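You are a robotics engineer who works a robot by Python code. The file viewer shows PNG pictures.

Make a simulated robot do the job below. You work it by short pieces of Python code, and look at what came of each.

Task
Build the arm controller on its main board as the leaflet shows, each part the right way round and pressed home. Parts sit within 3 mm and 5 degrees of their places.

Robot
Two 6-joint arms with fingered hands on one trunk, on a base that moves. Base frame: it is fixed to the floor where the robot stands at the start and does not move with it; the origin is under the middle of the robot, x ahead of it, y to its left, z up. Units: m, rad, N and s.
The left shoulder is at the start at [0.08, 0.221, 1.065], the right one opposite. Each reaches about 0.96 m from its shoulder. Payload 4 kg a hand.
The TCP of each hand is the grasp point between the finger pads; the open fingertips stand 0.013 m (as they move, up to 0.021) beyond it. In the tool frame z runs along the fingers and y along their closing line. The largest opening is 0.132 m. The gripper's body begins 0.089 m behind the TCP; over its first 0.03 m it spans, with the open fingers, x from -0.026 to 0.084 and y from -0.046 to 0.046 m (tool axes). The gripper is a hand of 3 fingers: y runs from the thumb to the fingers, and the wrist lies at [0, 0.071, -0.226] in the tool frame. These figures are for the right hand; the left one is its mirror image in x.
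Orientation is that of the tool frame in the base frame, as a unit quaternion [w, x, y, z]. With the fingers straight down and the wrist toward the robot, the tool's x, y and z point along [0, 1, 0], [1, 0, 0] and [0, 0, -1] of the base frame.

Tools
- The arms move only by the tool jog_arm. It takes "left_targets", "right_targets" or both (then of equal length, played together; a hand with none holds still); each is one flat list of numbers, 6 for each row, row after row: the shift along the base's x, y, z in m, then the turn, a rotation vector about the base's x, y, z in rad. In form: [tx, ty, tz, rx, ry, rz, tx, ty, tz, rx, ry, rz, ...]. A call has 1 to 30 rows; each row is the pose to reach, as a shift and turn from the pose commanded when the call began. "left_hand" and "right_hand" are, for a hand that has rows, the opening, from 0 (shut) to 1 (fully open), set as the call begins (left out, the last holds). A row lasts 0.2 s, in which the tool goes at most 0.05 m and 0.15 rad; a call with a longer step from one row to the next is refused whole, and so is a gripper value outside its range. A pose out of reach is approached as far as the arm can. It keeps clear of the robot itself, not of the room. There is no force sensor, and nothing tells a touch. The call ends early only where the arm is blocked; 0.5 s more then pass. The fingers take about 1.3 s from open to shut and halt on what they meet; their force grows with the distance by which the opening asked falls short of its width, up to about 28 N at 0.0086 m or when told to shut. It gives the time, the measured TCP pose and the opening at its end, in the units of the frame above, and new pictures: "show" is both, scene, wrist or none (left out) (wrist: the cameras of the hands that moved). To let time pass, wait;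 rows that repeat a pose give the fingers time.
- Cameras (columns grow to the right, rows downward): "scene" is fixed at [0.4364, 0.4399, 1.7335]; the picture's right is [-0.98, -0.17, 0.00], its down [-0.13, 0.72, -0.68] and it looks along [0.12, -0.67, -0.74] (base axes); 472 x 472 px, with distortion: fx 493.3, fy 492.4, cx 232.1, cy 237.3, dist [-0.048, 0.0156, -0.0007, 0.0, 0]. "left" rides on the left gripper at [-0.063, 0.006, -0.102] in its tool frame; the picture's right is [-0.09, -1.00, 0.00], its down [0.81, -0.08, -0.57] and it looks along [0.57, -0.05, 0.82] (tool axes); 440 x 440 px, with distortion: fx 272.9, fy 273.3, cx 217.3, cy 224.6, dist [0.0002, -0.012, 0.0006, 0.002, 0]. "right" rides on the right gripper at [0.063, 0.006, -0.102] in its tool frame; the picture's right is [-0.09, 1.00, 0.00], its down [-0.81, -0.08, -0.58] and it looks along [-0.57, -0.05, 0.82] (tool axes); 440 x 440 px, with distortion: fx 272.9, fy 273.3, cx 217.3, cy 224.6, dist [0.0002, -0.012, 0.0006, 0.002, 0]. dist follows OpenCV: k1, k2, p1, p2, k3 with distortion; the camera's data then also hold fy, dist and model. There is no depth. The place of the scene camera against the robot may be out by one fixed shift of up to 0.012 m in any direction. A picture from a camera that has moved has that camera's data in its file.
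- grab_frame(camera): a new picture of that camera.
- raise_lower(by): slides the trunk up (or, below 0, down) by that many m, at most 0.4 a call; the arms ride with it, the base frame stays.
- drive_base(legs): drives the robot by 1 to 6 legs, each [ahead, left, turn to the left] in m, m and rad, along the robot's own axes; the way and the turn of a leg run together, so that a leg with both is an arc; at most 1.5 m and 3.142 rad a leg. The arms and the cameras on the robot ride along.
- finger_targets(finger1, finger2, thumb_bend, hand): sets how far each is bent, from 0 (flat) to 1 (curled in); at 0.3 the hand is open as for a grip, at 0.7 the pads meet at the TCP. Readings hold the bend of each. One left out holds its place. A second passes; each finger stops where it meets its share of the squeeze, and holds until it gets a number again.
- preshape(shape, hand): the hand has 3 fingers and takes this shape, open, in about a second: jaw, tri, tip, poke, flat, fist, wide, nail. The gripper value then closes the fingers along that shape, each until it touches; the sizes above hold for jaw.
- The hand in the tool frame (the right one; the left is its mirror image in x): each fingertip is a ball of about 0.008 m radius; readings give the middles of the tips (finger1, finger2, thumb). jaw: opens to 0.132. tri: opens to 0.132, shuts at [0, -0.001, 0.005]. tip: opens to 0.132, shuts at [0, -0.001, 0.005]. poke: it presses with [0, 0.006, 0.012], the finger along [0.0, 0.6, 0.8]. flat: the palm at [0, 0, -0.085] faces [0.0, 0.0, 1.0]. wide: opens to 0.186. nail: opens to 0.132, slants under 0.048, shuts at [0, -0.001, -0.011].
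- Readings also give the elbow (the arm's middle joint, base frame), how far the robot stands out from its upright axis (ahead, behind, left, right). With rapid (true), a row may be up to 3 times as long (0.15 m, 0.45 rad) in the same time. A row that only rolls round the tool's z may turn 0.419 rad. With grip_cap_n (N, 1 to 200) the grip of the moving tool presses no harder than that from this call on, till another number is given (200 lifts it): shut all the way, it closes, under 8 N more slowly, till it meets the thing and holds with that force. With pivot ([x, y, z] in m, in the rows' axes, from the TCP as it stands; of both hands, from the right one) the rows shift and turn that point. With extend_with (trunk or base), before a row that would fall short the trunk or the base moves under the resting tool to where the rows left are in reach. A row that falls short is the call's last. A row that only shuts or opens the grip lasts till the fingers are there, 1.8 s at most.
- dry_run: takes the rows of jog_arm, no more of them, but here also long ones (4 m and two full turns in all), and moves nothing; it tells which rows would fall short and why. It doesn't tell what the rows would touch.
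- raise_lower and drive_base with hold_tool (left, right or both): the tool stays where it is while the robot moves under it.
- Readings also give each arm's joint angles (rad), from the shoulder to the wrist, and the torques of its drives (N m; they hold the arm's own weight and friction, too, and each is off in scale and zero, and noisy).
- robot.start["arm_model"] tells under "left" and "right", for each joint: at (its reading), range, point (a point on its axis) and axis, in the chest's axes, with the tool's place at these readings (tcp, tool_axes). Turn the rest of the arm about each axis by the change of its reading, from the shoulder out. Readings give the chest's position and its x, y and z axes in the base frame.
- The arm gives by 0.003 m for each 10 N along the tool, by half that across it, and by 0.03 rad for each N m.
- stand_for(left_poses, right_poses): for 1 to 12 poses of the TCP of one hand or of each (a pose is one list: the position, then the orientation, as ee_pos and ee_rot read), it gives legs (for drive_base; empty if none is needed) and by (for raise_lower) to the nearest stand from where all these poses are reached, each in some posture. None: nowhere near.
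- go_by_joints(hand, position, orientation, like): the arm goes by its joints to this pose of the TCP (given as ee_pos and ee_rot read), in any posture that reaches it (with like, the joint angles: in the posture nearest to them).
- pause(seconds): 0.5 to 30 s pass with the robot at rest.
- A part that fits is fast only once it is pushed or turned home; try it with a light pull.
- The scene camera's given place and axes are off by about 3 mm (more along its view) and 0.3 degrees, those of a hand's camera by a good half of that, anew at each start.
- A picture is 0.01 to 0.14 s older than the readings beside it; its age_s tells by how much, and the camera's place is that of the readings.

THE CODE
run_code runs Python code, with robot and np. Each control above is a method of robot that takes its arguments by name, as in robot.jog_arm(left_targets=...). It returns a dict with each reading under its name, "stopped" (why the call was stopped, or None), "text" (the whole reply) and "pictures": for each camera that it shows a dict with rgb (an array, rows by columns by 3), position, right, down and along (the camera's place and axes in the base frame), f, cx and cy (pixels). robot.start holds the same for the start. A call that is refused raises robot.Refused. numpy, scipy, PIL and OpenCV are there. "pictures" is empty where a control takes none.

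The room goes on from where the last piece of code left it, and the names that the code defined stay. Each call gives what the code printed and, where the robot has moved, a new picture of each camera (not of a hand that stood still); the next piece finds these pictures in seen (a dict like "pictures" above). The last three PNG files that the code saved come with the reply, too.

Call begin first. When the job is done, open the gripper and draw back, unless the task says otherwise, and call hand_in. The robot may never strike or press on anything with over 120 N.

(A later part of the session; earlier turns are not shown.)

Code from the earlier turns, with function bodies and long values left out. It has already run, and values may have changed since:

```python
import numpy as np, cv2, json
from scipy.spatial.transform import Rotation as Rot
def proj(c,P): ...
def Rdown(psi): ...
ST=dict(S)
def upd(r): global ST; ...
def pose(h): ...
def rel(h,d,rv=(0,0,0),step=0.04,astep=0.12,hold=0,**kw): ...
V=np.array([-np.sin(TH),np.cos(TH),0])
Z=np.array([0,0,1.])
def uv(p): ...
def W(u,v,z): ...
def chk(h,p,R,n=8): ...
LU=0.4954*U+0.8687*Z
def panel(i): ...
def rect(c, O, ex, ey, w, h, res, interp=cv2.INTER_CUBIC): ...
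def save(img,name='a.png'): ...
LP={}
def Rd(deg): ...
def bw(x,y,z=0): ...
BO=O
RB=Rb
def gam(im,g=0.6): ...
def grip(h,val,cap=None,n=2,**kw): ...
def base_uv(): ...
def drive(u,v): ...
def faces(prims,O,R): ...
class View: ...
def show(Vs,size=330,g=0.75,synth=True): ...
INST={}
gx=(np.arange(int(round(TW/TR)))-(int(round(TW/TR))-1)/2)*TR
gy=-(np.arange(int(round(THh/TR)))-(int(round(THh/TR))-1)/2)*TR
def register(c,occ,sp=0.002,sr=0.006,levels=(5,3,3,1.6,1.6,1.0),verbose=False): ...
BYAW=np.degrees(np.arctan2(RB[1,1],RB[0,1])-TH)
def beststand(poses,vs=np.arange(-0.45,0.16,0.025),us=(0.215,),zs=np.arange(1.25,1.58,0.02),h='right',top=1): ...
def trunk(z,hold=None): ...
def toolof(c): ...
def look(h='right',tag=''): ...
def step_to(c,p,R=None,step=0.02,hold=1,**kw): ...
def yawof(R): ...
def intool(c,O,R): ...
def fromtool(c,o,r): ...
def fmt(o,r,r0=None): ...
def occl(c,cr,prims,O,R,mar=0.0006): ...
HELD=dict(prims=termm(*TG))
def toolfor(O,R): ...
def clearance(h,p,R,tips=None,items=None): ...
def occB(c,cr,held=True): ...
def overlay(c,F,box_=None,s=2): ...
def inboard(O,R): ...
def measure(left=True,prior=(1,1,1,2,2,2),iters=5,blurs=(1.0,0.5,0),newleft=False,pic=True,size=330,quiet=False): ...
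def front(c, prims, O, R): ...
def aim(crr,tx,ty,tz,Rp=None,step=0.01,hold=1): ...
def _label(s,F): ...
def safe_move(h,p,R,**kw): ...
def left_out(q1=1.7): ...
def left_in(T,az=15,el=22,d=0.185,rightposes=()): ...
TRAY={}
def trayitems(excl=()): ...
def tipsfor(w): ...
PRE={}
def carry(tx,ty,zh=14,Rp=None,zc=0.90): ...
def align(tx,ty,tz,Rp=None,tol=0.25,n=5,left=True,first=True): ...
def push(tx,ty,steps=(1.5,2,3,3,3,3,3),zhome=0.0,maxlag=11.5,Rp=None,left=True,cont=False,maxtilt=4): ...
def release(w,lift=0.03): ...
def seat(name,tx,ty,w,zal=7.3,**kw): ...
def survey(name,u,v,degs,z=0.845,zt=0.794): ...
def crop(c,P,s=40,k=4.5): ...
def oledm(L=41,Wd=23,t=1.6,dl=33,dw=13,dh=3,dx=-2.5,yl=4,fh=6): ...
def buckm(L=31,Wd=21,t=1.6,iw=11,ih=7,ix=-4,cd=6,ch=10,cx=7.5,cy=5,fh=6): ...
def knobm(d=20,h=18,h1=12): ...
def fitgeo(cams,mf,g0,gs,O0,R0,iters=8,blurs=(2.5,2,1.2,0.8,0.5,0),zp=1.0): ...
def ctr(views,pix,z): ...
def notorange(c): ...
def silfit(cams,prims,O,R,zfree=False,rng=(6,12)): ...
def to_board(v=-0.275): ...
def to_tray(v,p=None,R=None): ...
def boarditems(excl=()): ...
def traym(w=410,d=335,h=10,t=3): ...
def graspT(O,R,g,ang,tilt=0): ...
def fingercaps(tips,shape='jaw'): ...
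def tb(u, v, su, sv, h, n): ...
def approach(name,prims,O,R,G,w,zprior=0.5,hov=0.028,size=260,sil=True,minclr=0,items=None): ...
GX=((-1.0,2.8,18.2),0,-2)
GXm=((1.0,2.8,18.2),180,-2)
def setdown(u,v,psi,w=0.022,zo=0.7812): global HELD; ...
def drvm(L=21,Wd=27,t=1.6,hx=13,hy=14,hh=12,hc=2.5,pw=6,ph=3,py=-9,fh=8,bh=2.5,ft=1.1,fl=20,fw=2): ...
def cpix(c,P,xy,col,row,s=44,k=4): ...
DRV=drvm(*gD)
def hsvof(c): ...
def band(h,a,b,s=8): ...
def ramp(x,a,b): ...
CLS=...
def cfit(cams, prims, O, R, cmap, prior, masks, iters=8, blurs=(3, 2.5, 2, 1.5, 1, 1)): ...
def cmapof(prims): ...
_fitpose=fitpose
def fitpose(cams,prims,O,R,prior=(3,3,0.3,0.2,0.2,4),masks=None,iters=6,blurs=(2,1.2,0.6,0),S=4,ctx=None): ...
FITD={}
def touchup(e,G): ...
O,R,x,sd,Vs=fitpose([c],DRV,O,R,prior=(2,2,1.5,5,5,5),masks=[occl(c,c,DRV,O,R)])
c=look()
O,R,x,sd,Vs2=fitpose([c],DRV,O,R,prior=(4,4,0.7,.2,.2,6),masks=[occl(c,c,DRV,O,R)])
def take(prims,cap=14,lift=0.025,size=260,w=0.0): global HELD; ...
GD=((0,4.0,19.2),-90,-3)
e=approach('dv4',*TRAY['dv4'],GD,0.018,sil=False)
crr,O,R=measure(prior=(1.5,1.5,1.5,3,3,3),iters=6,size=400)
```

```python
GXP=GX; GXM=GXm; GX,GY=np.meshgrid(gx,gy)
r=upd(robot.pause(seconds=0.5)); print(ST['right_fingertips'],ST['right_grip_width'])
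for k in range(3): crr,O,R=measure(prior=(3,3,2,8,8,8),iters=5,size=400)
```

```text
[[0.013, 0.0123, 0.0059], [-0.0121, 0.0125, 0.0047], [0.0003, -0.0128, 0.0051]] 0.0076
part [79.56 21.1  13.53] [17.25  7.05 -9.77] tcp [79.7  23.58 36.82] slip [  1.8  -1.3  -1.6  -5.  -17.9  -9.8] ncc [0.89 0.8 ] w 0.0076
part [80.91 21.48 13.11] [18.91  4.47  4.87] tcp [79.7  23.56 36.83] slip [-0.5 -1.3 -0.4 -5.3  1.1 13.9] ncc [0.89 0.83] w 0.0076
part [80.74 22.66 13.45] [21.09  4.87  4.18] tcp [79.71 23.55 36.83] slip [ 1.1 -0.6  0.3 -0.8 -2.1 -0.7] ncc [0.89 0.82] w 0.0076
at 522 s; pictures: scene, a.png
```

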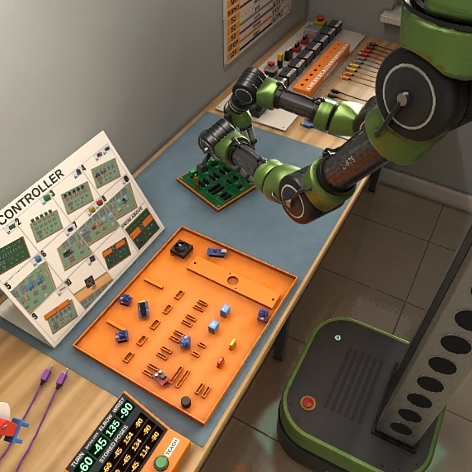

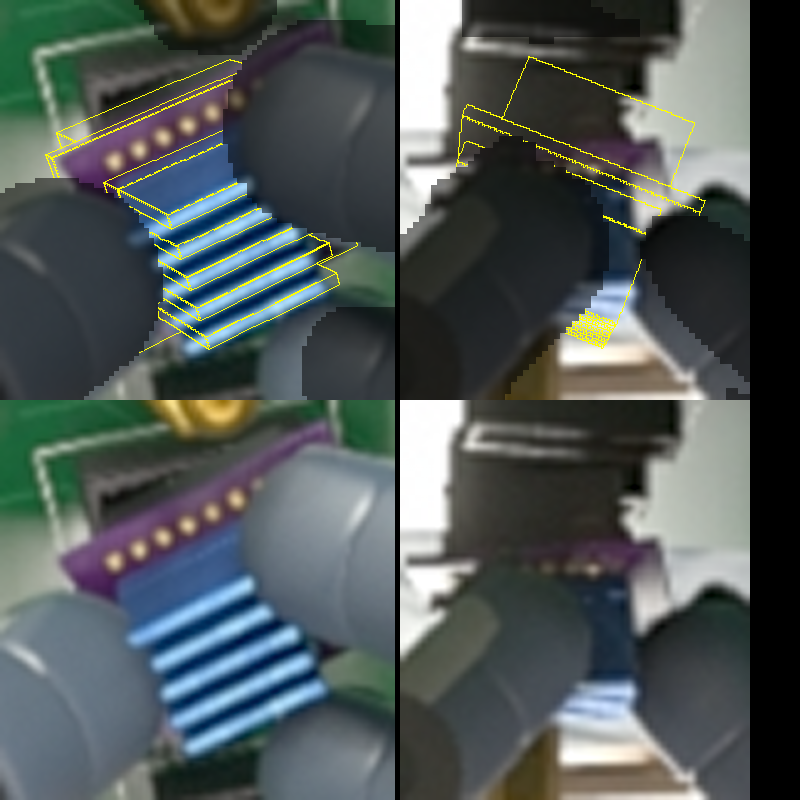

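```python
cams=HELD['cams']; crr=cams[0]
def ccost(cams,prims,O,R,masks):
    cm=cmapof(prims); cl=list(cm); tot=0
    for c,m in zip(cams,masks):
        px=np.round(proj(c,O+Z*0.012)[0]).astype(int); v=View(c,(px[0]-48,px[1]-48,px[0]+48,px[1]+48),3); sl=(slice(v.bb[1],v.bb[3]),slice(v.bb[0],v.bb[2])); h,s,val=[a[sl] for a in hsvof(c)]
        lab=v.label(faces(prims,O,R))
        for k in cl:
            m0=cv2.resize(np.isin(lab,[i for key,i in v.ids.items() if key[0] in cm[k]]).astype(np.float32),(v.w,v.h),interpolation=cv2.INTER_AREA)
            tot+=(((CLS[k](h,s,val)-m0)**2)*~m[sl]).sum()
    return tot
res=[]
for yw in (5,15,25):
    O=bw(0.08,0.018,0.015); R=RB@Rot.from_rotvec([0,0,np.radians(yw)]).as_matrix()
    for k in range(2):
        ms=[occl(c,crr,DRV,O,R,0.0) for c in cams]
        O,R,x,sd,Vs=fitpose(cams,DRV,O,R,prior=(3,3,2,6,6,8),masks=ms,iters=5)
    res.append((ccost(cams,DRV,O,R,ms),O,R,Vs)); print(yw,res[-1][0],inboard(O,R))
res.sort(key=lambda t:t[0]); _,O,R,Vs=res[0]; HELD['o'],HELD['r']=intool(crr,O,R); save(show(Vs,400))
```

```text
5 567.0763 (array([82.127 , 19.6024, 13.1225]), array([10.5651, -2.0988,  8.9178]))
15 478.18423 (array([83.1945, 14.2689, 13.3446]), array([-9.3896,  0.267 , 19.6136]))
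25 468.56232 (array([82.9169, 14.4549, 13.1752]), array([-8.4139,  0.755 , 19.0459]))
at 522 s; pictures: a.png
```

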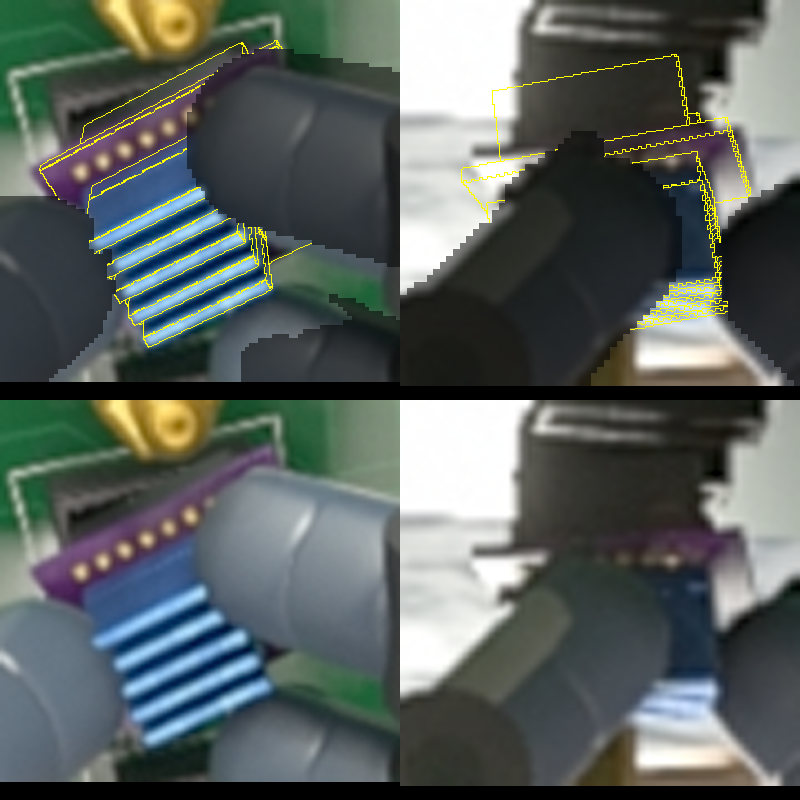

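```python
def fitpose(cams,prims,O,R,prior=(3,3,0.3,0.2,0.2,4),masks=None,iters=6,blurs=(2,1.2,0.6,0),S=4,ctx=None,coarse=None):
    cm=cmapof(prims); O0,R0=O,R
    if cm and (coarse or (coarse is None and len(cams)==1)):
        O,R,xc,_=cfit(cams[:1],prims,O,R,cm,prior,masks[:1],iters=6); blurs=(0.8,0.5,0) if len(cams)==1 else blurs
    O,R,x,sd,Vs=_fitpose(cams,prims,O,R,prior,masks,iters,blurs,S,ctx)
    return O,R,np.r_[(O-O0)*1000,np.degrees(Rot.from_matrix(R@R0.T).as_rotvec())],sd,Vs
_,O1,R1,_=res[0]; top=O1+R1@np.array([0,0.003,0.0227]); out=[]
for tx_ in (-4,0):
    R=RB@Rot.from_rotvec(np.radians([tx_,0,17])).as_matrix(); O=top-R@np.array([0,0.003,0.0227])
    for k in range(2):
        ms=[occl(c,crr,DRV,O,R,-0.0005) for c in cams]
        O,R,x,sd,Vs=fitpose(cams,DRV,O,R,prior=(2,2,2,5,5,5),masks=ms,iters=7,blurs=(1,0.7,0.5,0))
    print(inboard(O,R),[round(float(np.abs(v.img-v.m0)[v.use].mean()),1) for v in Vs]); out.append((O,R,Vs))
save(np.hstack([show(o[2],330)[:330] for o in out]))
```

```text
(array([82.6733, 16.2061, 12.6735]), array([-2.7986,  0.3154, 16.4828])) [10.9, 14.1]
(array([82.372 , 16.5515, 12.529 ]), array([-1.2981,  0.8403, 15.6558])) [10.9, 14.3]
at 522 s; pictures: a.png
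```

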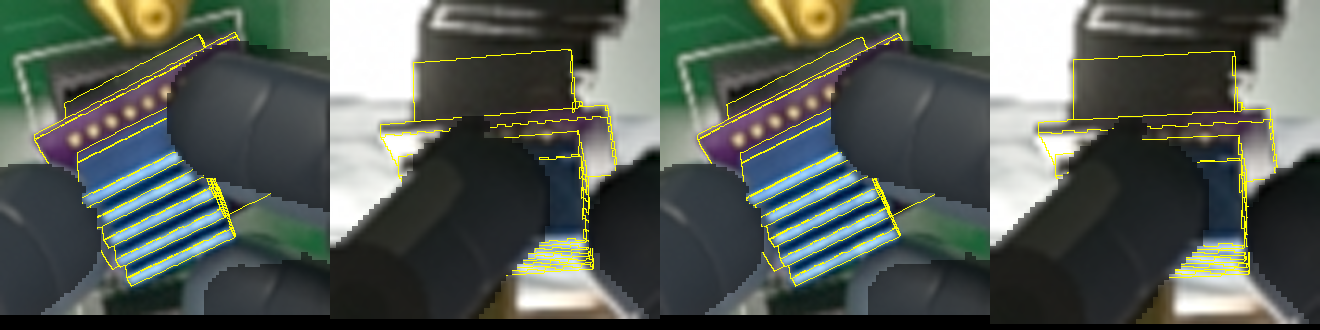

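```python
O,R,_=out[1]; HELD['o'],HELD['r']=intool(crr,O,R)
_occl=occl
def occl(c,cr,prims,O,R,mar=-0.0002): return _occl(c,cr,prims,O,R,mar)
p,Rt=toolfor(bw(0.08,0.018,0.0115),RB); print(clearance('right',p,Rt),clearance('right',p-Z*0.011,Rt),chk('right',p,Rt))
p0,R0=toolof(crr); rel('right',p-p0,Rot.from_matrix(Rt@R0.T).as_rotvec(),step=0.002,astep=0.03,hold=1)
for k in range(2): crr,O,R=measure(prior=(1.5,1.5,1.5,4,4,4),iters=6,size=360)
print(ST['right_fingertips'])
```

```text
(8.7, 'fix:p1', 0) (1.9, 'T5:body', 10) (0.34, array([-0.04,  0.27,  0.  ,  1.38, -0.43, -1.26, -2.39]))
part [79.46 17.95 12.36] [-0.74  0.3   0.3 ] tcp [78.36 25.3  36.65] slip [-0.1  0.3  0.1  0.8 -0.   0. ] ncc [0.92 0.83] w 0.0076
part [79.39 17.93 12.36] [-0.9   0.45  0.31] tcp [78.35 25.29 36.66] slip [0.  0.1 0.  0.2 0.  0. ] ncc [0.92 0.83] w 0.0076
[[0.013, 0.0123, 0.0059], [-0.0121, 0.0125, 0.0047], [0.0003, -0.0128, 0.0051]]
at 525 s; pictures: scene, right, a.png
```

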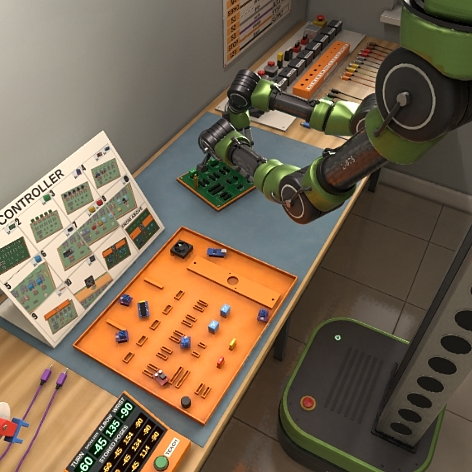

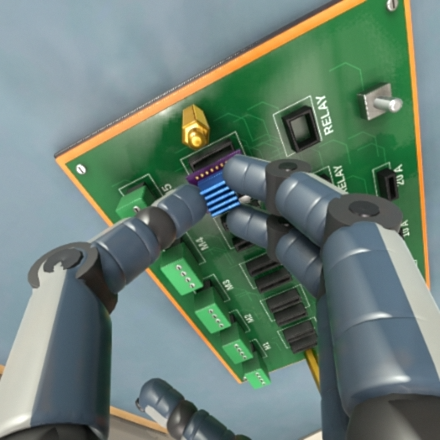

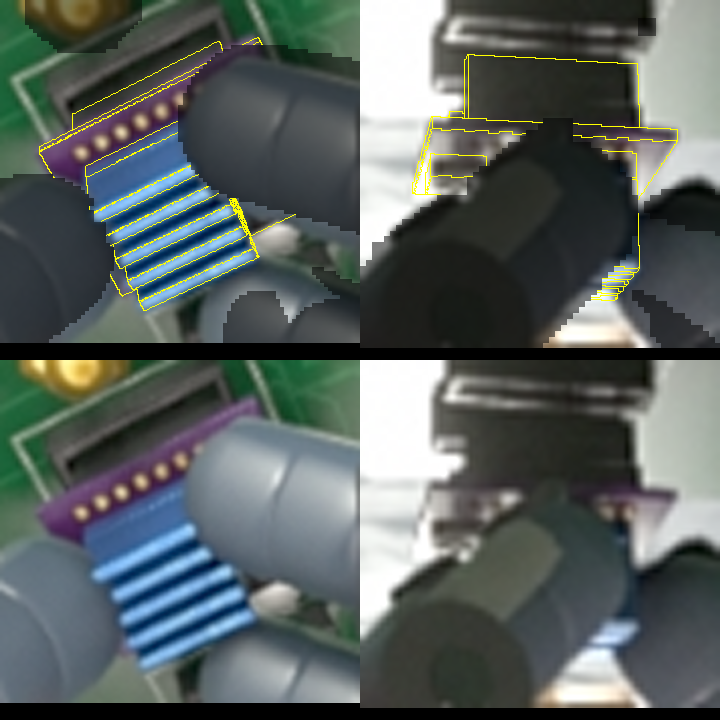

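```python
ok=align(80,18,9.6,first=False); print(ok)
if ok: print(push(80,18,steps=(1.5,1.5,1.5,1.5),maxlag=4,maxtilt=3)); print(ST['right_fingertips'])
```

```text
part [79.4  17.88 12.41] [-0.95  0.46  0.3 ] tcp [78.35 25.29 36.66] slip [-0.  0.  0.  0.  0. -0.] ncc [0.92 0.83] w 0.0076
part [79.4  17.15 10.4 ] [ 0.13  0.12 -0.06] tcp [78.32 24.01 34.88] slip [ 0.   0.  -0.1  0.1  0.2  0.4] ncc [0.93 0.82] w 0.0076
part [79.61 17.33  9.16] [ 0.08  0.17 -0.03] tcp [78.58 24.06 33.74] slip [ 0.1  0.  -0.1  0.2  0.1  0. ] ncc [0.93 0.82] w 0.0076
part [79.92 18.41  8.96] [-0.13  0.25  0.06] tcp [78.96 25.21 33.61] slip [ 0.   0.1 -0.1  0.2  0.1  0.1] ncc [0.94 0.82] w 0.0076
part [80.54 18.64  9.22] [-0.34  0.23  0.15] tcp [79.63 25.53 33.97] slip [ 0.   0.  -0.1 -0.   0.1  0. ] ncc [0.93 0.82] w 0.0076
False
at 527 s; pictures: scene, a.png
```

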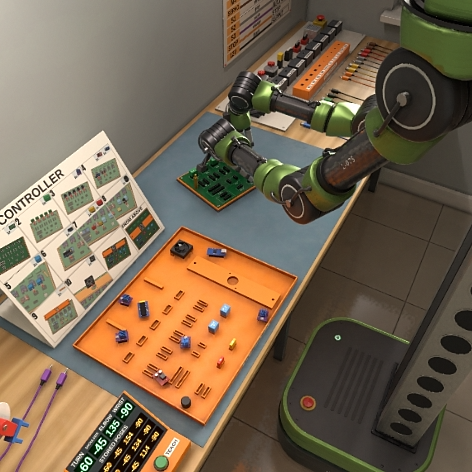

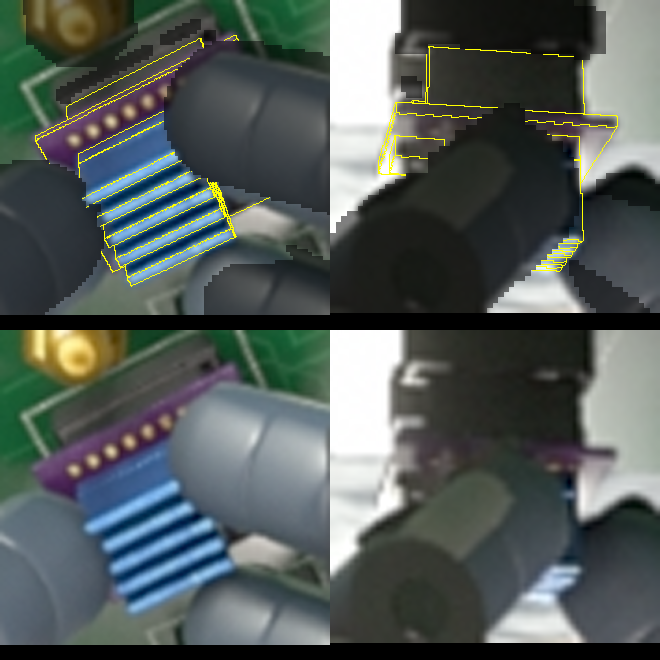

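```python
rel('right',[0,0,0],hold=5); crr,O,R=measure(iters=3,blurs=(0.5,0))
def align(tx,ty,tz,Rp=None,tol=0.25,n=7,left=True,first=True,gain=0.7):
    for k in range(n):
        crr,O,R=measure(left,prior=(1.5,1.5,1.5,3,3,3) if k==0 and first else (1,1,1,2,2,2),iters=8 if k==0 and first else 4,blurs=(1.5,1,0.5,0) if k==0 and first else (0.7,0))
        b,a=inboard(O,R if Rp is None else R@Rp.T); e=np.array([tx,ty,tz])-b
        if np.abs(e[:2]).max()<tol and abs(e[2])<0.9 and np.abs(a).max()<0.9: return True
        if k==n-1: break
        if np.abs(a).max()<0.7: rel('right',RB@e*1e-3*(gain if np.abs(e).max()<2 else 1),step=0.005,hold=4)
        else: aim(crr,tx,ty,tz,Rp,step=0.005,hold=4)
    return np.abs(e[:2]).max()<tol*1.6 and np.abs(a).max()<1.2
ok=align(80,18,9.3,first=False); print(ok)
if ok: print(push(80,18,steps=(1.5,1.5,1.5,1.5),maxlag=4,maxtilt=3)); print(ST['right_fingertips'])
```

```text
part [80.48 18.72  9.21] [-0.1   0.39  0.13] tcp [79.63 25.51 33.96] slip [ 0.1 -0.  -0.  -0.  -0.3 -0. ] ncc [0.93 0.82] w 0.0076
part [80.29 18.81  9.13] [ 0.23  0.75 -0.18] tcp [79.62 25.52 33.96] slip [ 0.2  0.1 -0.1  0.1 -0.5 -0.3] ncc [0.93 0.82] w 0.0076
part [79.57 17.78 10.4 ] [-0.12  0.4   0.37] tcp [78.69 24.64 35.18] slip [-0.   0.   0.   0.1  0.1  0.1] ncc [0.93 0.82] w 0.0076
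part [79.83 17.41  9.25] [-0.6   0.37  0.62] tcp [78.92 24.44 33.97] slip [-0.1  0.   0.   0.1  0.3  0.2] ncc [0.93 0.82] w 0.0076
part [79.74 17.42  9.29] [-0.79  0.63  0.7 ] tcp [78.91 24.48 33.99] slip [ 0.   0.1  0.   0.3 -0.   0.1] ncc [0.93 0.82] w 0.0076
part [80.27 17.97  9.33] [ 0.27 -0.61 -0.44] tcp [79.01 24.62 34.06] slip [-0.  -0.1  0.1 -0.4  0.  -0.2] ncc [0.93 0.82] w 0.0076
part [80.32 17.99  9.38] [ 0.31 -0.64 -0.42] tcp [79.03 24.64 34.08] slip [-0. -0.  0. -0. -0.  0.] ncc [0.93 0.82] w 0.0076
part [79.87 18.28  9.52] [ 0.68 -0.63 -0.54] tcp [78.62 24.78 34.3 ] slip [ 0.1  0.  -0.1 -0.  -0.2 -0. ] ncc [0.93 0.82] w 0.0076
True
  push part [79.94 18.17  7.94] [ 0.8 -0.4 -0.5] tcp z 32.6 lag -0.2 w 0.0076 tq 11.5 5.46
  push part [80.03 17.96  7.07] [ 0.9 -0.  -0.8] tcp z 31.7 lag 0.4 w 0.0076 tq 10.98 5.82
  push part [79.91 17.99  5.6 ] [ 0.8  0.1 -0.7] tcp z 30.3 lag 0.5 w 0.0076 tq 10.92 5.9
  push part [79.83 18.09  3.76] [ 1.1 -0.1 -0.8] tcp z 28.4 lag 0.1 w 0.0076 tq 10.91 6.16
False
[[0.013, 0.0123, 0.0059], [-0.0121, 0.0125, 0.0047], [0.0003, -0.0128, 0.0051]]
at 537 s; pictures: scene, right, a.png
```

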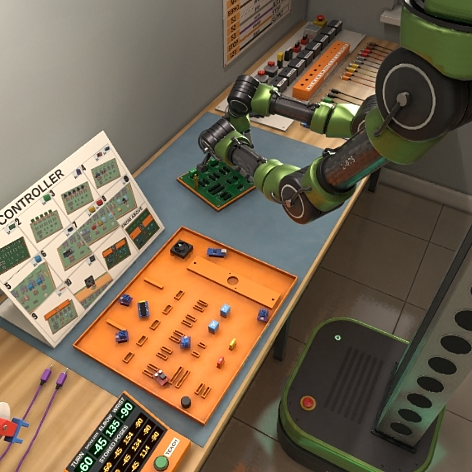

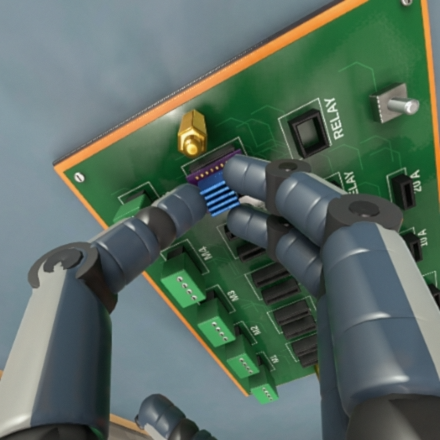

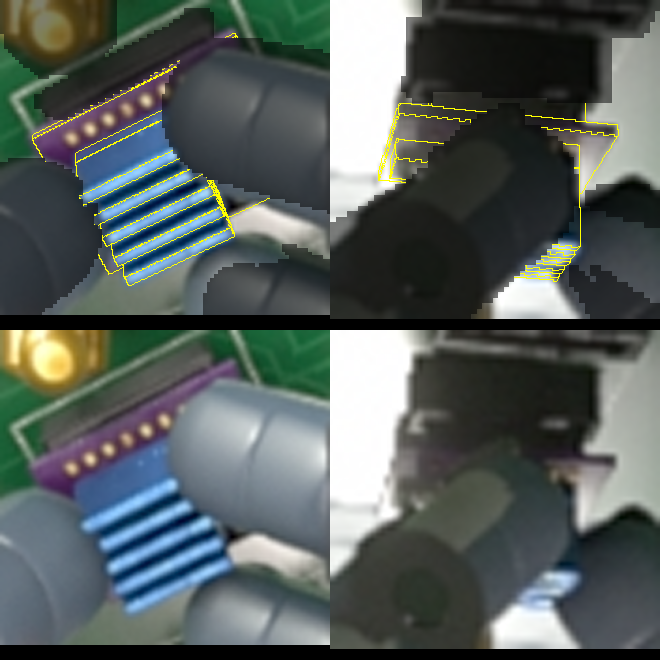

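```python
print(push(80,18,steps=(1.5,1.5,1.5,1.5),maxlag=3.5,maxtilt=4,cont=True)); print(ST['right_fingertips'])
```

```text
push part [80.02 17.82  3.11] [ 0.9 -0.1 -0.8] tcp z 27.4 lag 0.6 w 0.0078 tq 10.46 5.76
  push part [79.4  17.98  2.58] [ 1.1  0.9 -0.7] tcp z 26.5 lag 1.2 w 0.0079 tq 10.28 5.28
  push part [79.13 18.25  2.47] [ 1.1  1.4 -0.7] tcp z 26.1 lag 2.3 w 0.0076 tq 10.2 4.17
  push part [79.16 18.19  2.6 ] [ 1.1  1.4 -0.6] tcp z 26.0 lag 3.7 w 0.0079 tq 8.44 3.61
False
[[0.013, 0.0123, 0.0059], [-0.0121, 0.0125, 0.0047], [0.0001, -0.0119, 0.0042]]
at 539 s; pictures: scene, a.png
```

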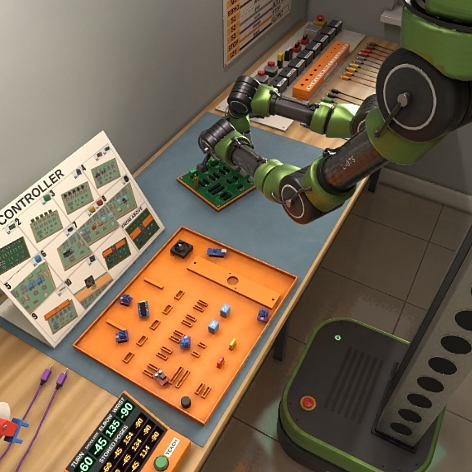

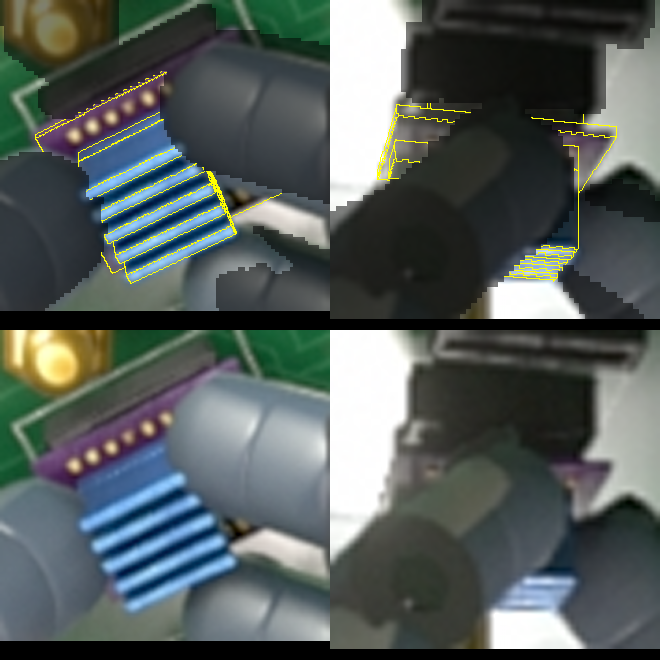

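```python
print(push(80,18,steps=(2,2,2),maxlag=8.5,maxtilt=4,cont=True,zhome=0.7)); print(ST['right_fingertips'])
```

```text
push part [79.15 18.4   2.2 ] [ 1.   1.1 -0.6] tcp z 25.1 lag 4.8 w 0.0078 tq 8.57 2.96
  push part [79.06 18.3   2.23] [ 1.2  1.4 -0.6] tcp z 25.0 lag 6.7 w 0.0071 tq 6.24 1.83
  push part [79.02 18.6   2.09] [ 1.7  1.3 -0.9] tcp z 24.5 lag 8.2 w 0.0085 tq 5.25 1.71
False
[[0.0118, 0.0118, 0.0053], [-0.0121, 0.0125, 0.0047], [0.0001, -0.0107, 0.0037]]
at 542 s; pictures: scene, a.png
```

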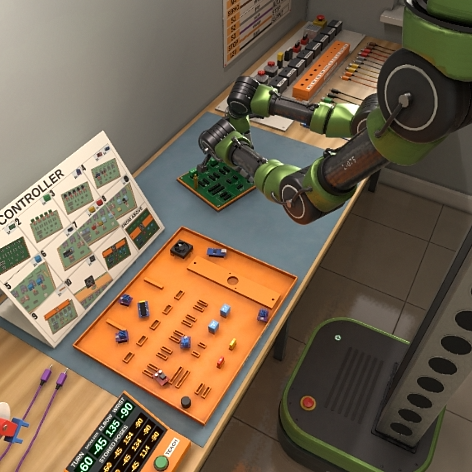

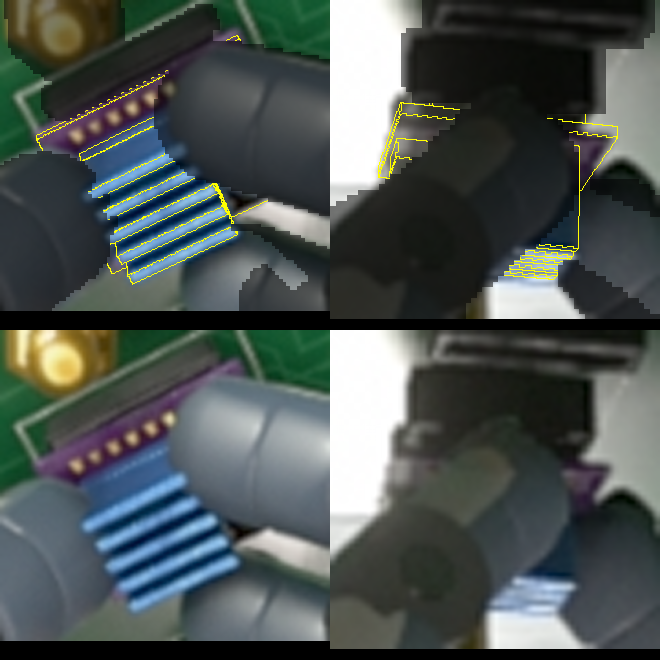

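```python
def verify(name,prims,tx,ty,left=True,tz=0,Rp=None,size=330):
    global HELD
    HELD={}; O0=np.array([tx,ty,tz])*1e-3; Rp=np.eye(3) if Rp is None else Rp; INST[name]=(prims,O0,Rp)
    cr=look('right'); crr,n1=register(cr,occB(cr,cr),levels=(5,3,3,1.6,1.6)); cams=[crr]; n2=0
    if left:
        cl=look('left'); clr,n2=register(cl,occB(cl,crr),sp=0.003,sr=0.008,levels=(8,5,5,3,3,1.6,1.6)); cams.append(clr)
    del INST[name]; O,R=BO+RB@O0,RB@Rp
    ms=[occl(c,crr,prims,O,R)|front(c,prims,O,R) for c in cams]
    O,R,x,sd,Vs=fitpose(cams,prims,O,R,prior=(1,1,1.5,2,2,2),masks=ms,iters=7,blurs=(1.2,0.8,0.5,0),S=5,coarse=False)
    b,a=inboard(O,R@Rp.T); INST[name]=(prims,np.array([tx,ty,b[2]])*1e-3,Rp); print(name,'seat',np.round(b,2),np.round(a,2),'ncc',np.round([n1 or 0,n2 or 0],2)); save(show(Vs,size)); VER['cams']=cams; return b,a
VER={}
release(0.0165,lift=0.028); verify('D5',DRV,80,18,tz=2,size=420)
```

```text
D5 seat [79.91 17.72  2.52] [ 0.32 -0.3  -0.09] ncc [0.93 0.8 ]
at 547 s; pictures: scene, right, a.png
```

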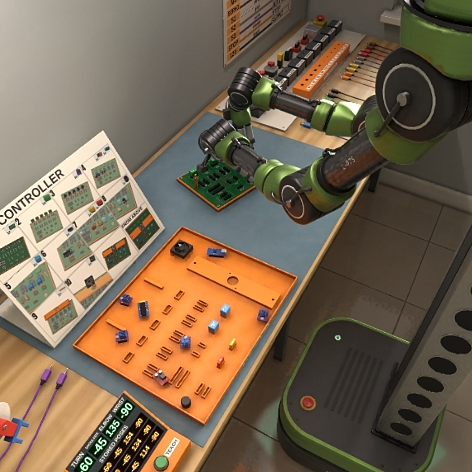

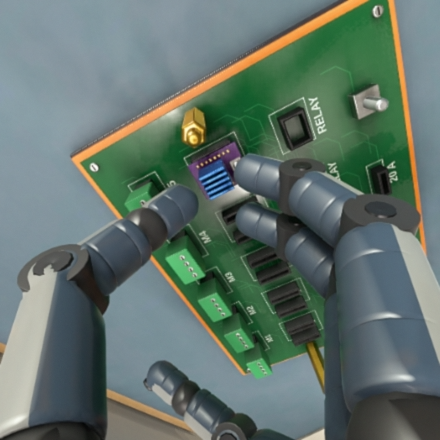

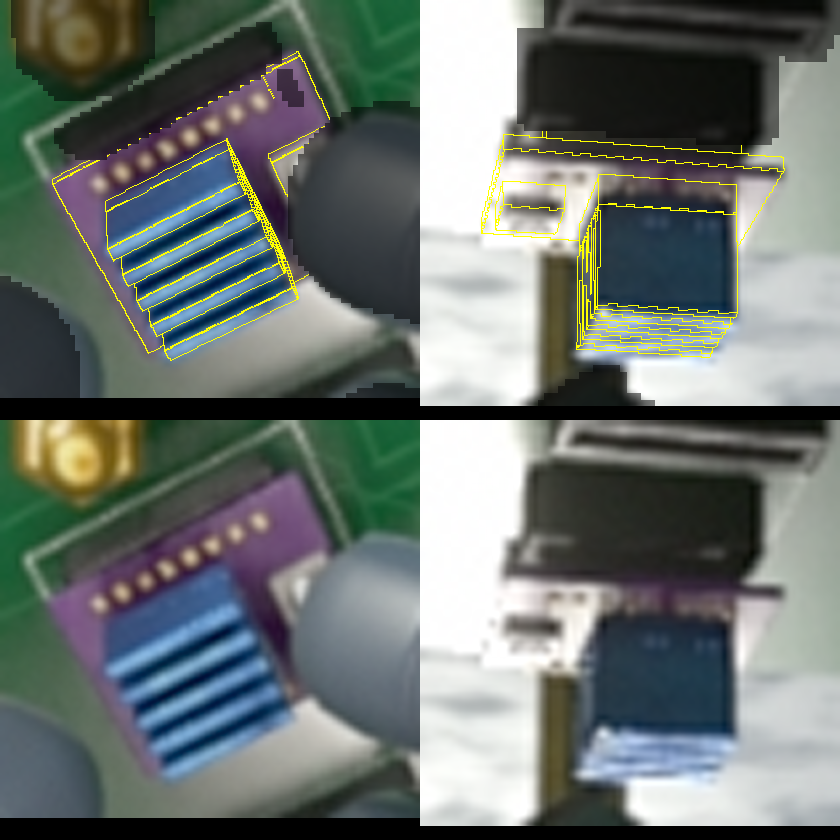

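```python
safe_move('right',bw(0.08,0.018,0.085),Rd(BYAW+180))
r=upd(robot.preshape(shape='poke',hand='right')); print(r['right_fingertips'],r['right_bend'])
cl=look('left'); cr=look('right'); p,R=toolof(cr)
o=gam(rect(cl,p+R@np.array([0,0,-0.025]),R[:,1],-R[:,2],0.14,0.10,0.0002).astype(np.float32),0.6).copy()
for yy in range(-60,61,10): cv2.line(o,(int(349.5+yy*5),0),(int(349.5+yy*5),499),(255,255,0) if yy else (255,0,0),1)
for zz in range(-70,21,10): cv2.line(o,(0,int(249.5+(zz+25)*5)),(699,int(249.5+(zz+25)*5)),(255,255,0) if zz else (255,0,0),1)
save(o)
```

```text
[[0.012, 0.0145, -0.021], [-0.0117, 0.0131, -0.0203], [-0.0003, 0.0274, -0.012]] [0.74, 0.74, 0.71]
at 550 s; pictures: scene, right, a.png
```

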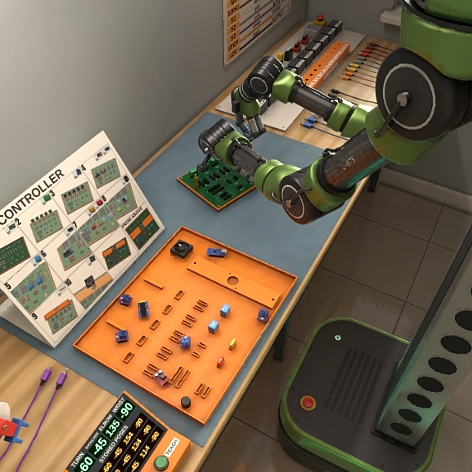

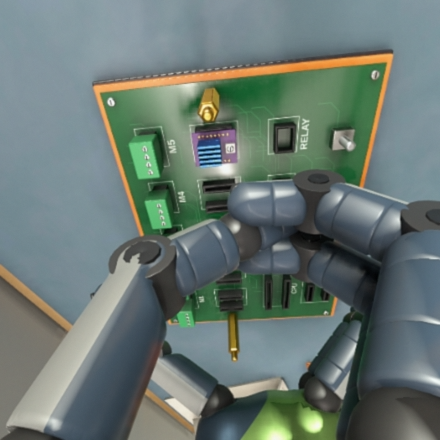

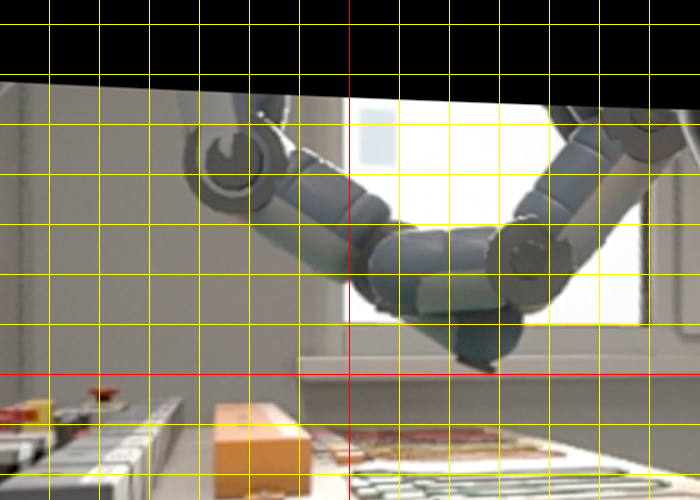

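```python
r=upd(robot.pause(seconds=1)); print(r['right_fingertips'],r['right_bend'])
safe_move('right',bw(0.08,0.018,0.11),Rd(BYAW+180))
r=upd(robot.preshape(shape='jaw',hand='right')); print(r['right_fingertips'],r['right_bend'],r['right_grip_width'])
r=upd(robot.preshape(shape='poke',hand='right')); print(r['right_fingertips'],r['right_bend'])
r=upd(robot.pause(seconds=1)); print(r['right_fingertips'],r['right_bend'])
```

```text
[[0.012, 0.0145, -0.021], [-0.0118, 0.0142, -0.0213], [-0.0001, 0.0257, -0.0141]] [0.75, 0.75, 0.75]
[[0.0114, 0.0683, 0.0069], [-0.0124, 0.0681, 0.0077], [-0.0004, -0.0702, 0.0062]] [0.33, 0.33, 0.3] 0.1302
[[0.0124, 0.0131, -0.0208], [-0.0122, 0.012, -0.0213], [-0.0004, 0.0269, -0.0119]] [0.75, 0.75, 0.71]
[[0.011, 0.0132, -0.0219], [-0.0115, 0.0141, -0.0227], [-0.0001, 0.027, -0.0147]] [0.75, 0.75, 0.75]
at 555 s; pictures: scene, right
```

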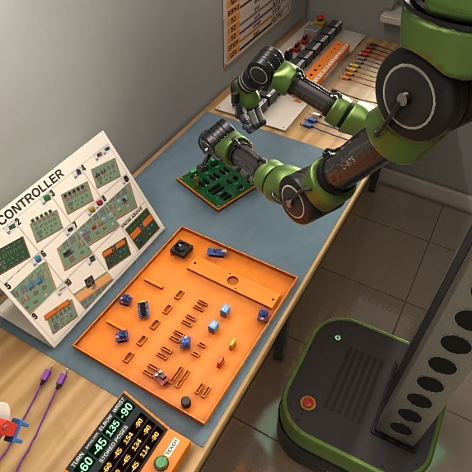

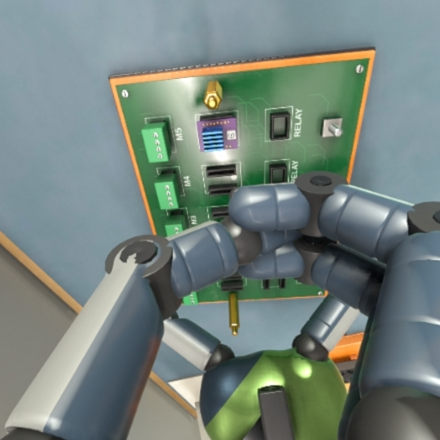

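```python
r=upd(robot.preshape(shape='jaw',hand='right'))
def press(name,tx,ty,pxy,ztop,maxlag=18,step=3,psi=None,left=True,w=0.075,tilt=-9,track=True,Rp=None):
    # press with the right thumb at board point pxy (mm) on a top at height ztop (mm)
    global HELD
    HELD={}
    grip('right',w/0.132,cap=200,n=3); tip=np.array(ST['right_fingertips'][2])+np.array([0,-0.002,0.0102])
    Rt=Rd(BYAW+180 if psi is None else psi)@Rot.from_rotvec([np.radians(tilt),0,0]).as_matrix(); pt=bw(pxy[0]/1e3,pxy[1]/1e3,ztop/1e3)-Rt@tip
    cl=clearance('right',pt-Z*0.004,Rt,items=boarditems([name])); print('press clr',cl); assert cl[0]>1.0
    p=pose('right')[0]; safe_move('right',np.r_[pt[:2],max(p[2],pt[2]+0.03)],Rt); safe_move('right',pt+Z*0.008,Rt,step=0.01,hold=1)
    def tcp():
        cr=look('right'); crr,n1=register(cr,occB(cr,cr),levels=(5,3,1.6,1.6)); return crr
    crr=tcp(); step_to(crr,pt+Z*0.002,Rt,step=0.004); crr=tcp(); cmd=(RB.T@(toolof(crr)[0]-BO))[2]*1000; z0=(RB.T@(pt-BO))[2]*1000
    prims,O0,Rp0=INST[name]; O,R=BO+RB@O0,RB@Rp0; lag=0
    while lag<maxlag-step/2 and cmd>z0-maxlag-9:
        r=rel('right',[0,0,-step*1e-3],step=0.002,hold=1); cmd-=step; crr=tcp(); p,Rr=toolof(crr); tz=(RB.T@(p-BO))[2]*1000; lag=tz-cmd
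        tp=RB.T@(p+Rr@(np.array(r['right_fingertips'][2])+[0,-0.002,0.0102])-BO)*1000
        print('  press tip',np.round(tp,1),'tcp dz %.1f lag %.1f'%(tz-z0,lag),'tq',r['right_joint torques'][1],r['right_joint torques'][3])
        if r['stopped'] or np.hypot(*(tp[:2]-pxy))>5.5: break
    rel('right',[0,0,(lag+22)*1e-3],step=0.006,hold=1)
press('D5',80,18,np.array([80,19.5]),25.2,maxlag=16)
verify('D5',DRV,80,18,tz=1.5,size=420)
```

```text
press clr (13.7, 'fix:sD4a', 13)
  press tip [79.3 19.6 25.9] tcp dz 0.6 lag 0.9 tq 7.48 4.37
  press tip [78.9 19.4 26.9] tcp dz 0.1 lag 3.4 tq 5.4 3.27
  press tip [78.9 19.3 26.6] tcp dz -0.6 lag 5.7 tq 4.48 1.53
  press tip [78.9 19.6 26.6] tcp dz -0.9 lag 8.4 tq 3.48 0.87
  press tip [78.9 19.5 26.8] tcp dz -1.1 lag 11.2 tq 2.37 -0.91
  press tip [78.9 19.7 26.3] tcp dz -2.0 lag 13.4 tq 1.37 -1.41
  press tip [78.8 19.4 26.6] tcp dz -2.2 lag 16.2 tq 0.61 -3.25
D5 seat [79.46 18.07  1.86] [ 1.    0.03 -0.26] ncc [0.88 0.81]
at 570 s; pictures: scene, right, a.png
```

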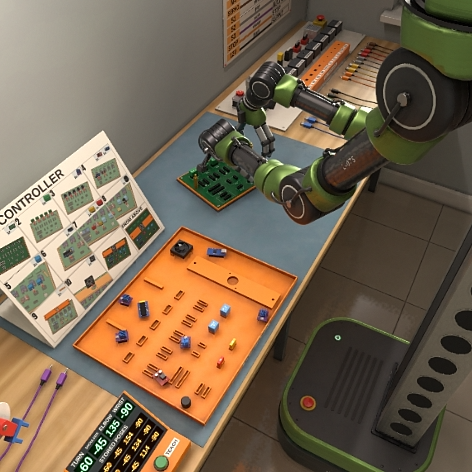

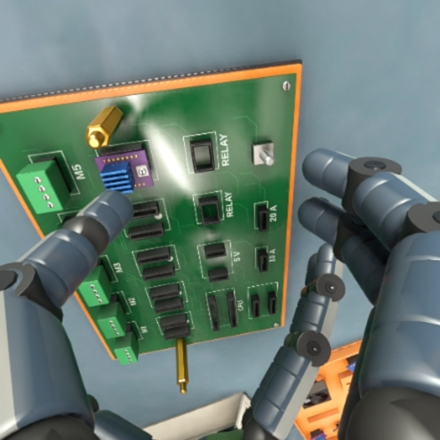

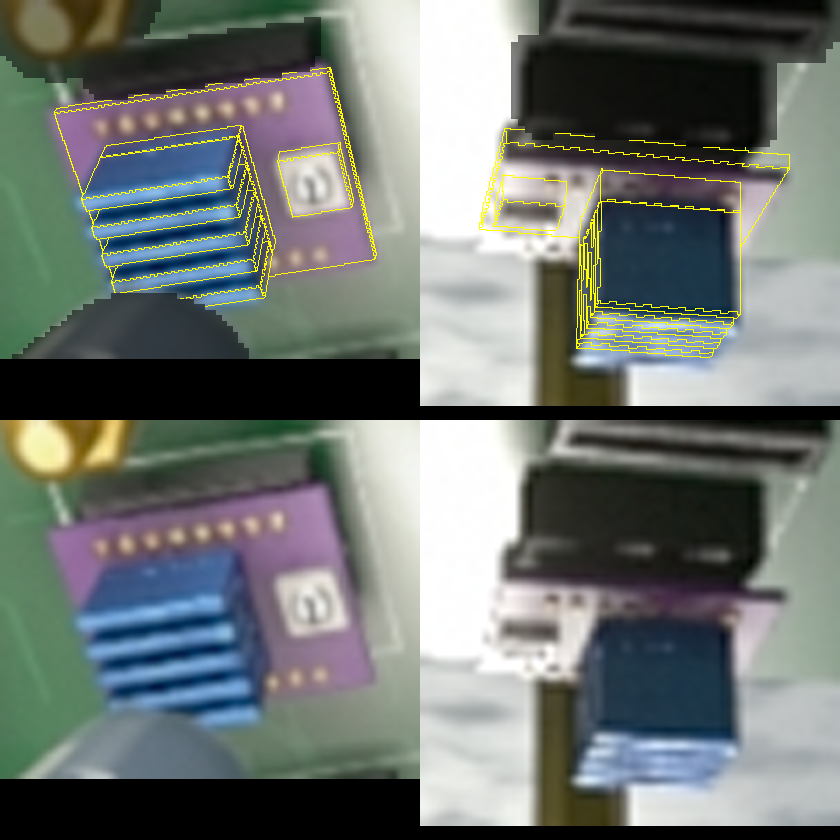

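```python
P5=rect(LP[5],panel(5)-LU*0.012,-V,LU,0.10,0.07,0.00008,cv2.INTER_LANCZOS4); save(P5,'a.png')
```

```text
at 570 s; pictures: a.png
```

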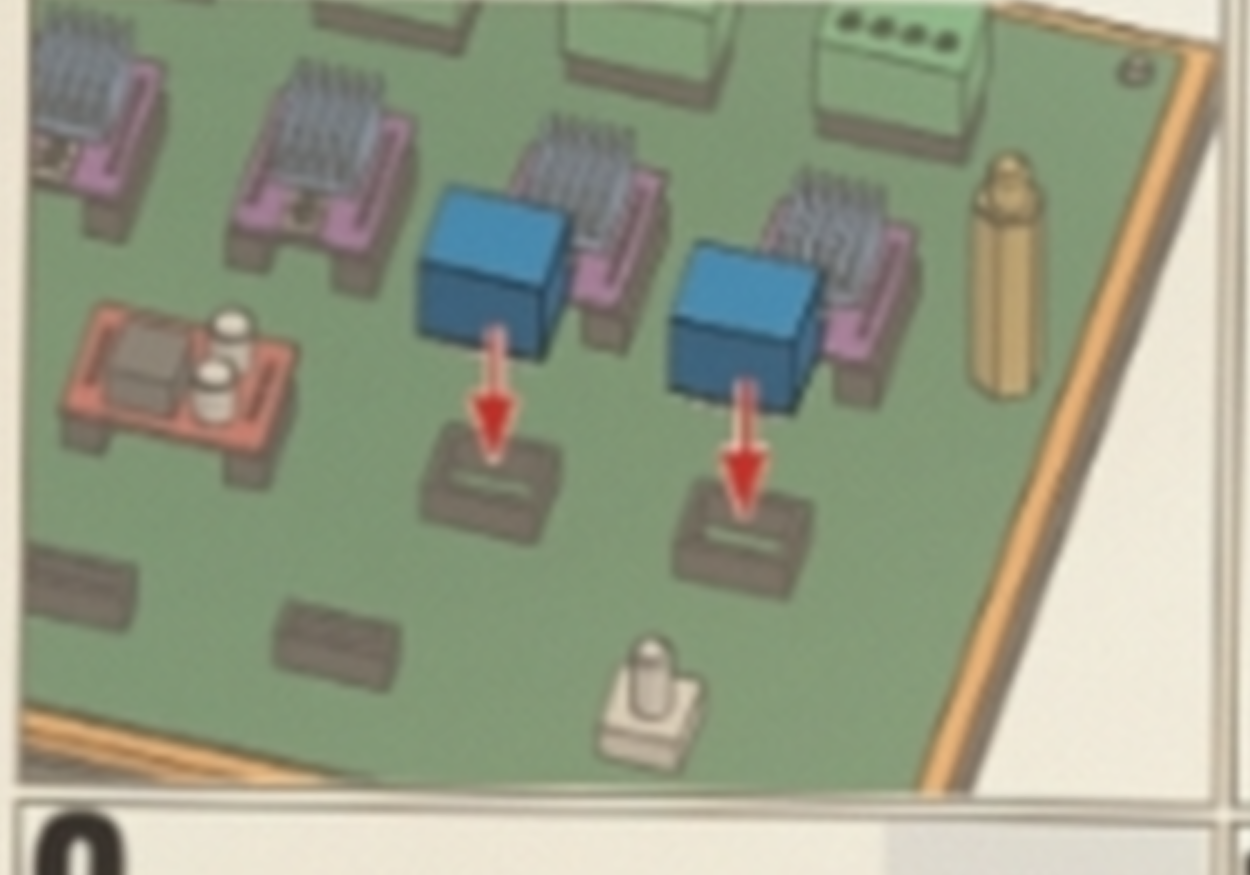

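```python
INST['D5']=(DRV,np.array([0.08,0.018,0.0025]),np.eye(3))
O,R,_=out[1]; p,Rt=toolof(cams[0]); tips=np.array([[0.0125,0.0123,0.0055],[-0.0121,0.0125,0.0047],[0.0003,-0.0128,0.0045]])
print((p+tips@Rt.T-O)@R*1000); print(np.degrees(Rot.from_matrix((R@Rdown(-np.pi/2)).T@Rt).as_rotvec()))
for zc in (10.8,11.5):
  for tilt in (-1.5,-4.5):
    for z in (6,5,2.5):
        pg,Rg=graspT(bw(0.04,0.018,z/1e3),RB,(0,0,zc),-90,tilt); print(zc,tilt,z,clearance('right',pg,Rg,tips=tipsfor(0.0235)))
```

```text
[[  6.5342  -9.4315  21.1728]
 [-16.6602  -1.2239  20.4712]
 [  3.6408  18.2155  18.5039]]
[-7.2056  2.3513 19.9103]
10.8 -1.5 6 (1.3, 'T4:body', 10)
10.8 -1.5 5 (0.6, 'T4:body', 10)
10.8 -1.5 2.5 (-0.9, 'T4:body', 10)
10.8 -4.5 6 (-0.3, 'T4:body', 10)
10.8 -4.5 5 (-1.0, 'T4:body', 10)
10.8 -4.5 2.5 (-2.3, 'T4:body', 10)
11.5 -1.5 6 (1.6, 'T4:body', 10)
11.5 -1.5 5 (1.1, 'T4:body', 10)
11.5 -1.5 2.5 (-0.6, 'T4:body', 10)
11.5 -4.5 6 (0.2, 'T4:body', 10)
11.5 -4.5 5 (-0.5, 'T4:body', 10)
11.5 -4.5 2.5 (-2.0, 'T4:body', 10)
at 570 s; pictures: none, as the robot has not moved
```

```python
GP1=((-4.0,5.4,20.2),-113,-7); GP2=((4.0,5.4,20.2),-67,-7)
for G in (GP1,GP2):
    pg,Rg=graspT(np.zeros(3),np.eye(3),*G); print(np.round((pg+tipsfor(0.0105)@Rg.T)*1000,1).tolist(),[clearance('right',*graspT(bw(0.04*k,0.018,0.0025),RB,*G),tips=tipsfor(0.016)) for k in (1,-2)])
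# pinches across the heat sink's sides, for moving a driver to the mat
def gside(sgn,f,z=18.6):
    ang=(0 if sgn>0 else 180)+(-23.5 if f==1 else 23.5); xt=np.array([-np.sin(np.radians(ang)),np.cos(np.radians(ang))]); g=np.array([0,3.05])-xt*(6 if f==1 else -6)
    return ((g[0],g[1],z),ang,-2)
opts={'P1':GP1,'P2':GP2,'S+1':gside(1,1),'S+2':gside(1,2),'S-1':gside(-1,1),'S-2':gside(-1,2)}
for n in ('dv1','dv2','dv3','dv5'):
    for k,G in opts.items():
        pg,Rg=graspT(*TRAY[n][1:],*G); psi=yawof(Rg)%360
        if 50<psi<235: print(n,k,round(psi),clearance('right',pg,Rg,tips=tipsfor(0.018),items=trayitems([n]))[:2],beststand([(pg,Rg),(pg+Z*0.07,Rg)],vs=np.arange(-0.3,0.16,0.05),us=(0.215,0.1),zs=np.arange(1.34,1.53,0.04)))
```

```text
[[1.8, -11.7, 21.4], [-20.3, -2.3, 21.4], [1.4, 18.2, 19.0]] [(2.4, 'T4:body', 10), (-6.4, 'fix:p-1', 5)]
[[20.3, -2.3, 21.4], [-1.8, -11.7, 21.4], [-1.4, 18.2, 19.0]] [(2.4, 'T4:body', 10), (2.4, 'T1:body', 10)]
dv1 S+1 77 (-2.7, 'tray:wall') [array([0.099, 0.215, 0.15 , 1.46 ])]
dv1 S+2 124 (3.2, 'oled:pcb') [array([0.523, 0.215, 0.15 , 1.5  ])]
dv2 P2 63 (9.3, 'tray:floor') [array([0.038, 0.215, 0.15 , 1.5  ])]
dv2 S+1 106 (2.4, 'tray:rail') [array([0.314, 0.215, 0.15 , 1.5  ])]
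dv2 S+2 153 (2.4, 'tray:rail') [array([0.718, 0.215, 0.15 , 1.5  ])]
dv3 S+2 53 (4.4, 'tray:hB') [array([-0.047,  0.1  ,  0.1  ,  1.5  ])]
dv3 S-1 186 (3.0, 'tray:hD') [array([ 0.768,  0.215, -0.   ,  1.5  ])]
dv3 S-2 233 (6.0, 'tray:hD') [array([0.578, 0.1  , 0.15 , 1.5  ])]
dv5 P1 80 (6.2, 'bridge:br') [array([0.15, 0.1 , 0.15, 1.5 ])]
dv5 P2 126 (0.1, 'tray:wall') [array([0.587, 0.1  , 0.15 , 1.5  ])]
dv5 S+1 169 (-1.6, 'tray:wall') [array([ 0.788,  0.1  , -0.   ,  1.5  ])]
dv5 S+2 216 (-1.6, 'tray:wall') [array([0.614, 0.1  , 0.15 , 1.5  ])]
at 570 s; pictures: none, as the robot has not moved
```

```python
def restand(u,v,z):
    # right hand must be high; it rides along
    if z>ST['chest position'][2]+0.008: trunk(z)
    b=base_uv()[0]
    if abs(b[0]-u)>0.015 or abs(b[1]-v)>0.015: drive(u,v)
    if z<ST['chest position'][2]-0.008:
        assert pose('right')[0][2]-(ST['chest position'][2]-z)>0.865
        trunk(z)
def travel(psi=150,dz=-0.46):
    # carrying pose in front of the right shoulder
    b=base_uv()[0]; p,R=pose('right')
    if p[2]<0.89: safe_move('right',np.r_[p[:2],0.90],R)
    safe_move('right',W(b[0]+0.47,b[1]-0.13,ST['chest position'][2]+dz),Rd(psi))
grip('right',0.2); p,R=pose('right'); safe_move('right',np.r_[p[:2],0.90],R); left_out(); travel(135)
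restand(0.10,0.13,1.50); print(uv(pose('right')[0]))
pg,Rg=graspT(*TRAY['dv5'][1:],*GP1); print(chk('right',pg+Z*0.07,Rg))
safe_move('right',W(0.53,-0.02,0.89),Rd(110))
e=approach('dv5',*TRAY['dv5'],GP1,0.018)
```

```text
base (array([0.0998, 0.1239]), -0.323)
[ 0.5703 -0.0045  1.0397]
(0.12, array([-0.29, -0.09,  0.  ,  1.74, -0.53, -1.89, -1.21]))
hover shift [ 1.5  0.7 -1.3] 0.7
clr (6.5, 'bridge:br', 13)
grasp err (tool) [-0.12 -1.52  4.09] at [ 0.4991 -0.0305  0.7823] -69.0 w 0.0177
grasp err (tool) [ 0.27 -0.92  0.23] at [ 0.4998 -0.0322  0.7818] -69.1 w 0.0177
grasp err (tool) [-0.75 -0.43  1.42] at [ 0.5002 -0.0312  0.7804] -68.8 w 0.0177
at 597 s; pictures: scene, right, left, a.png
```

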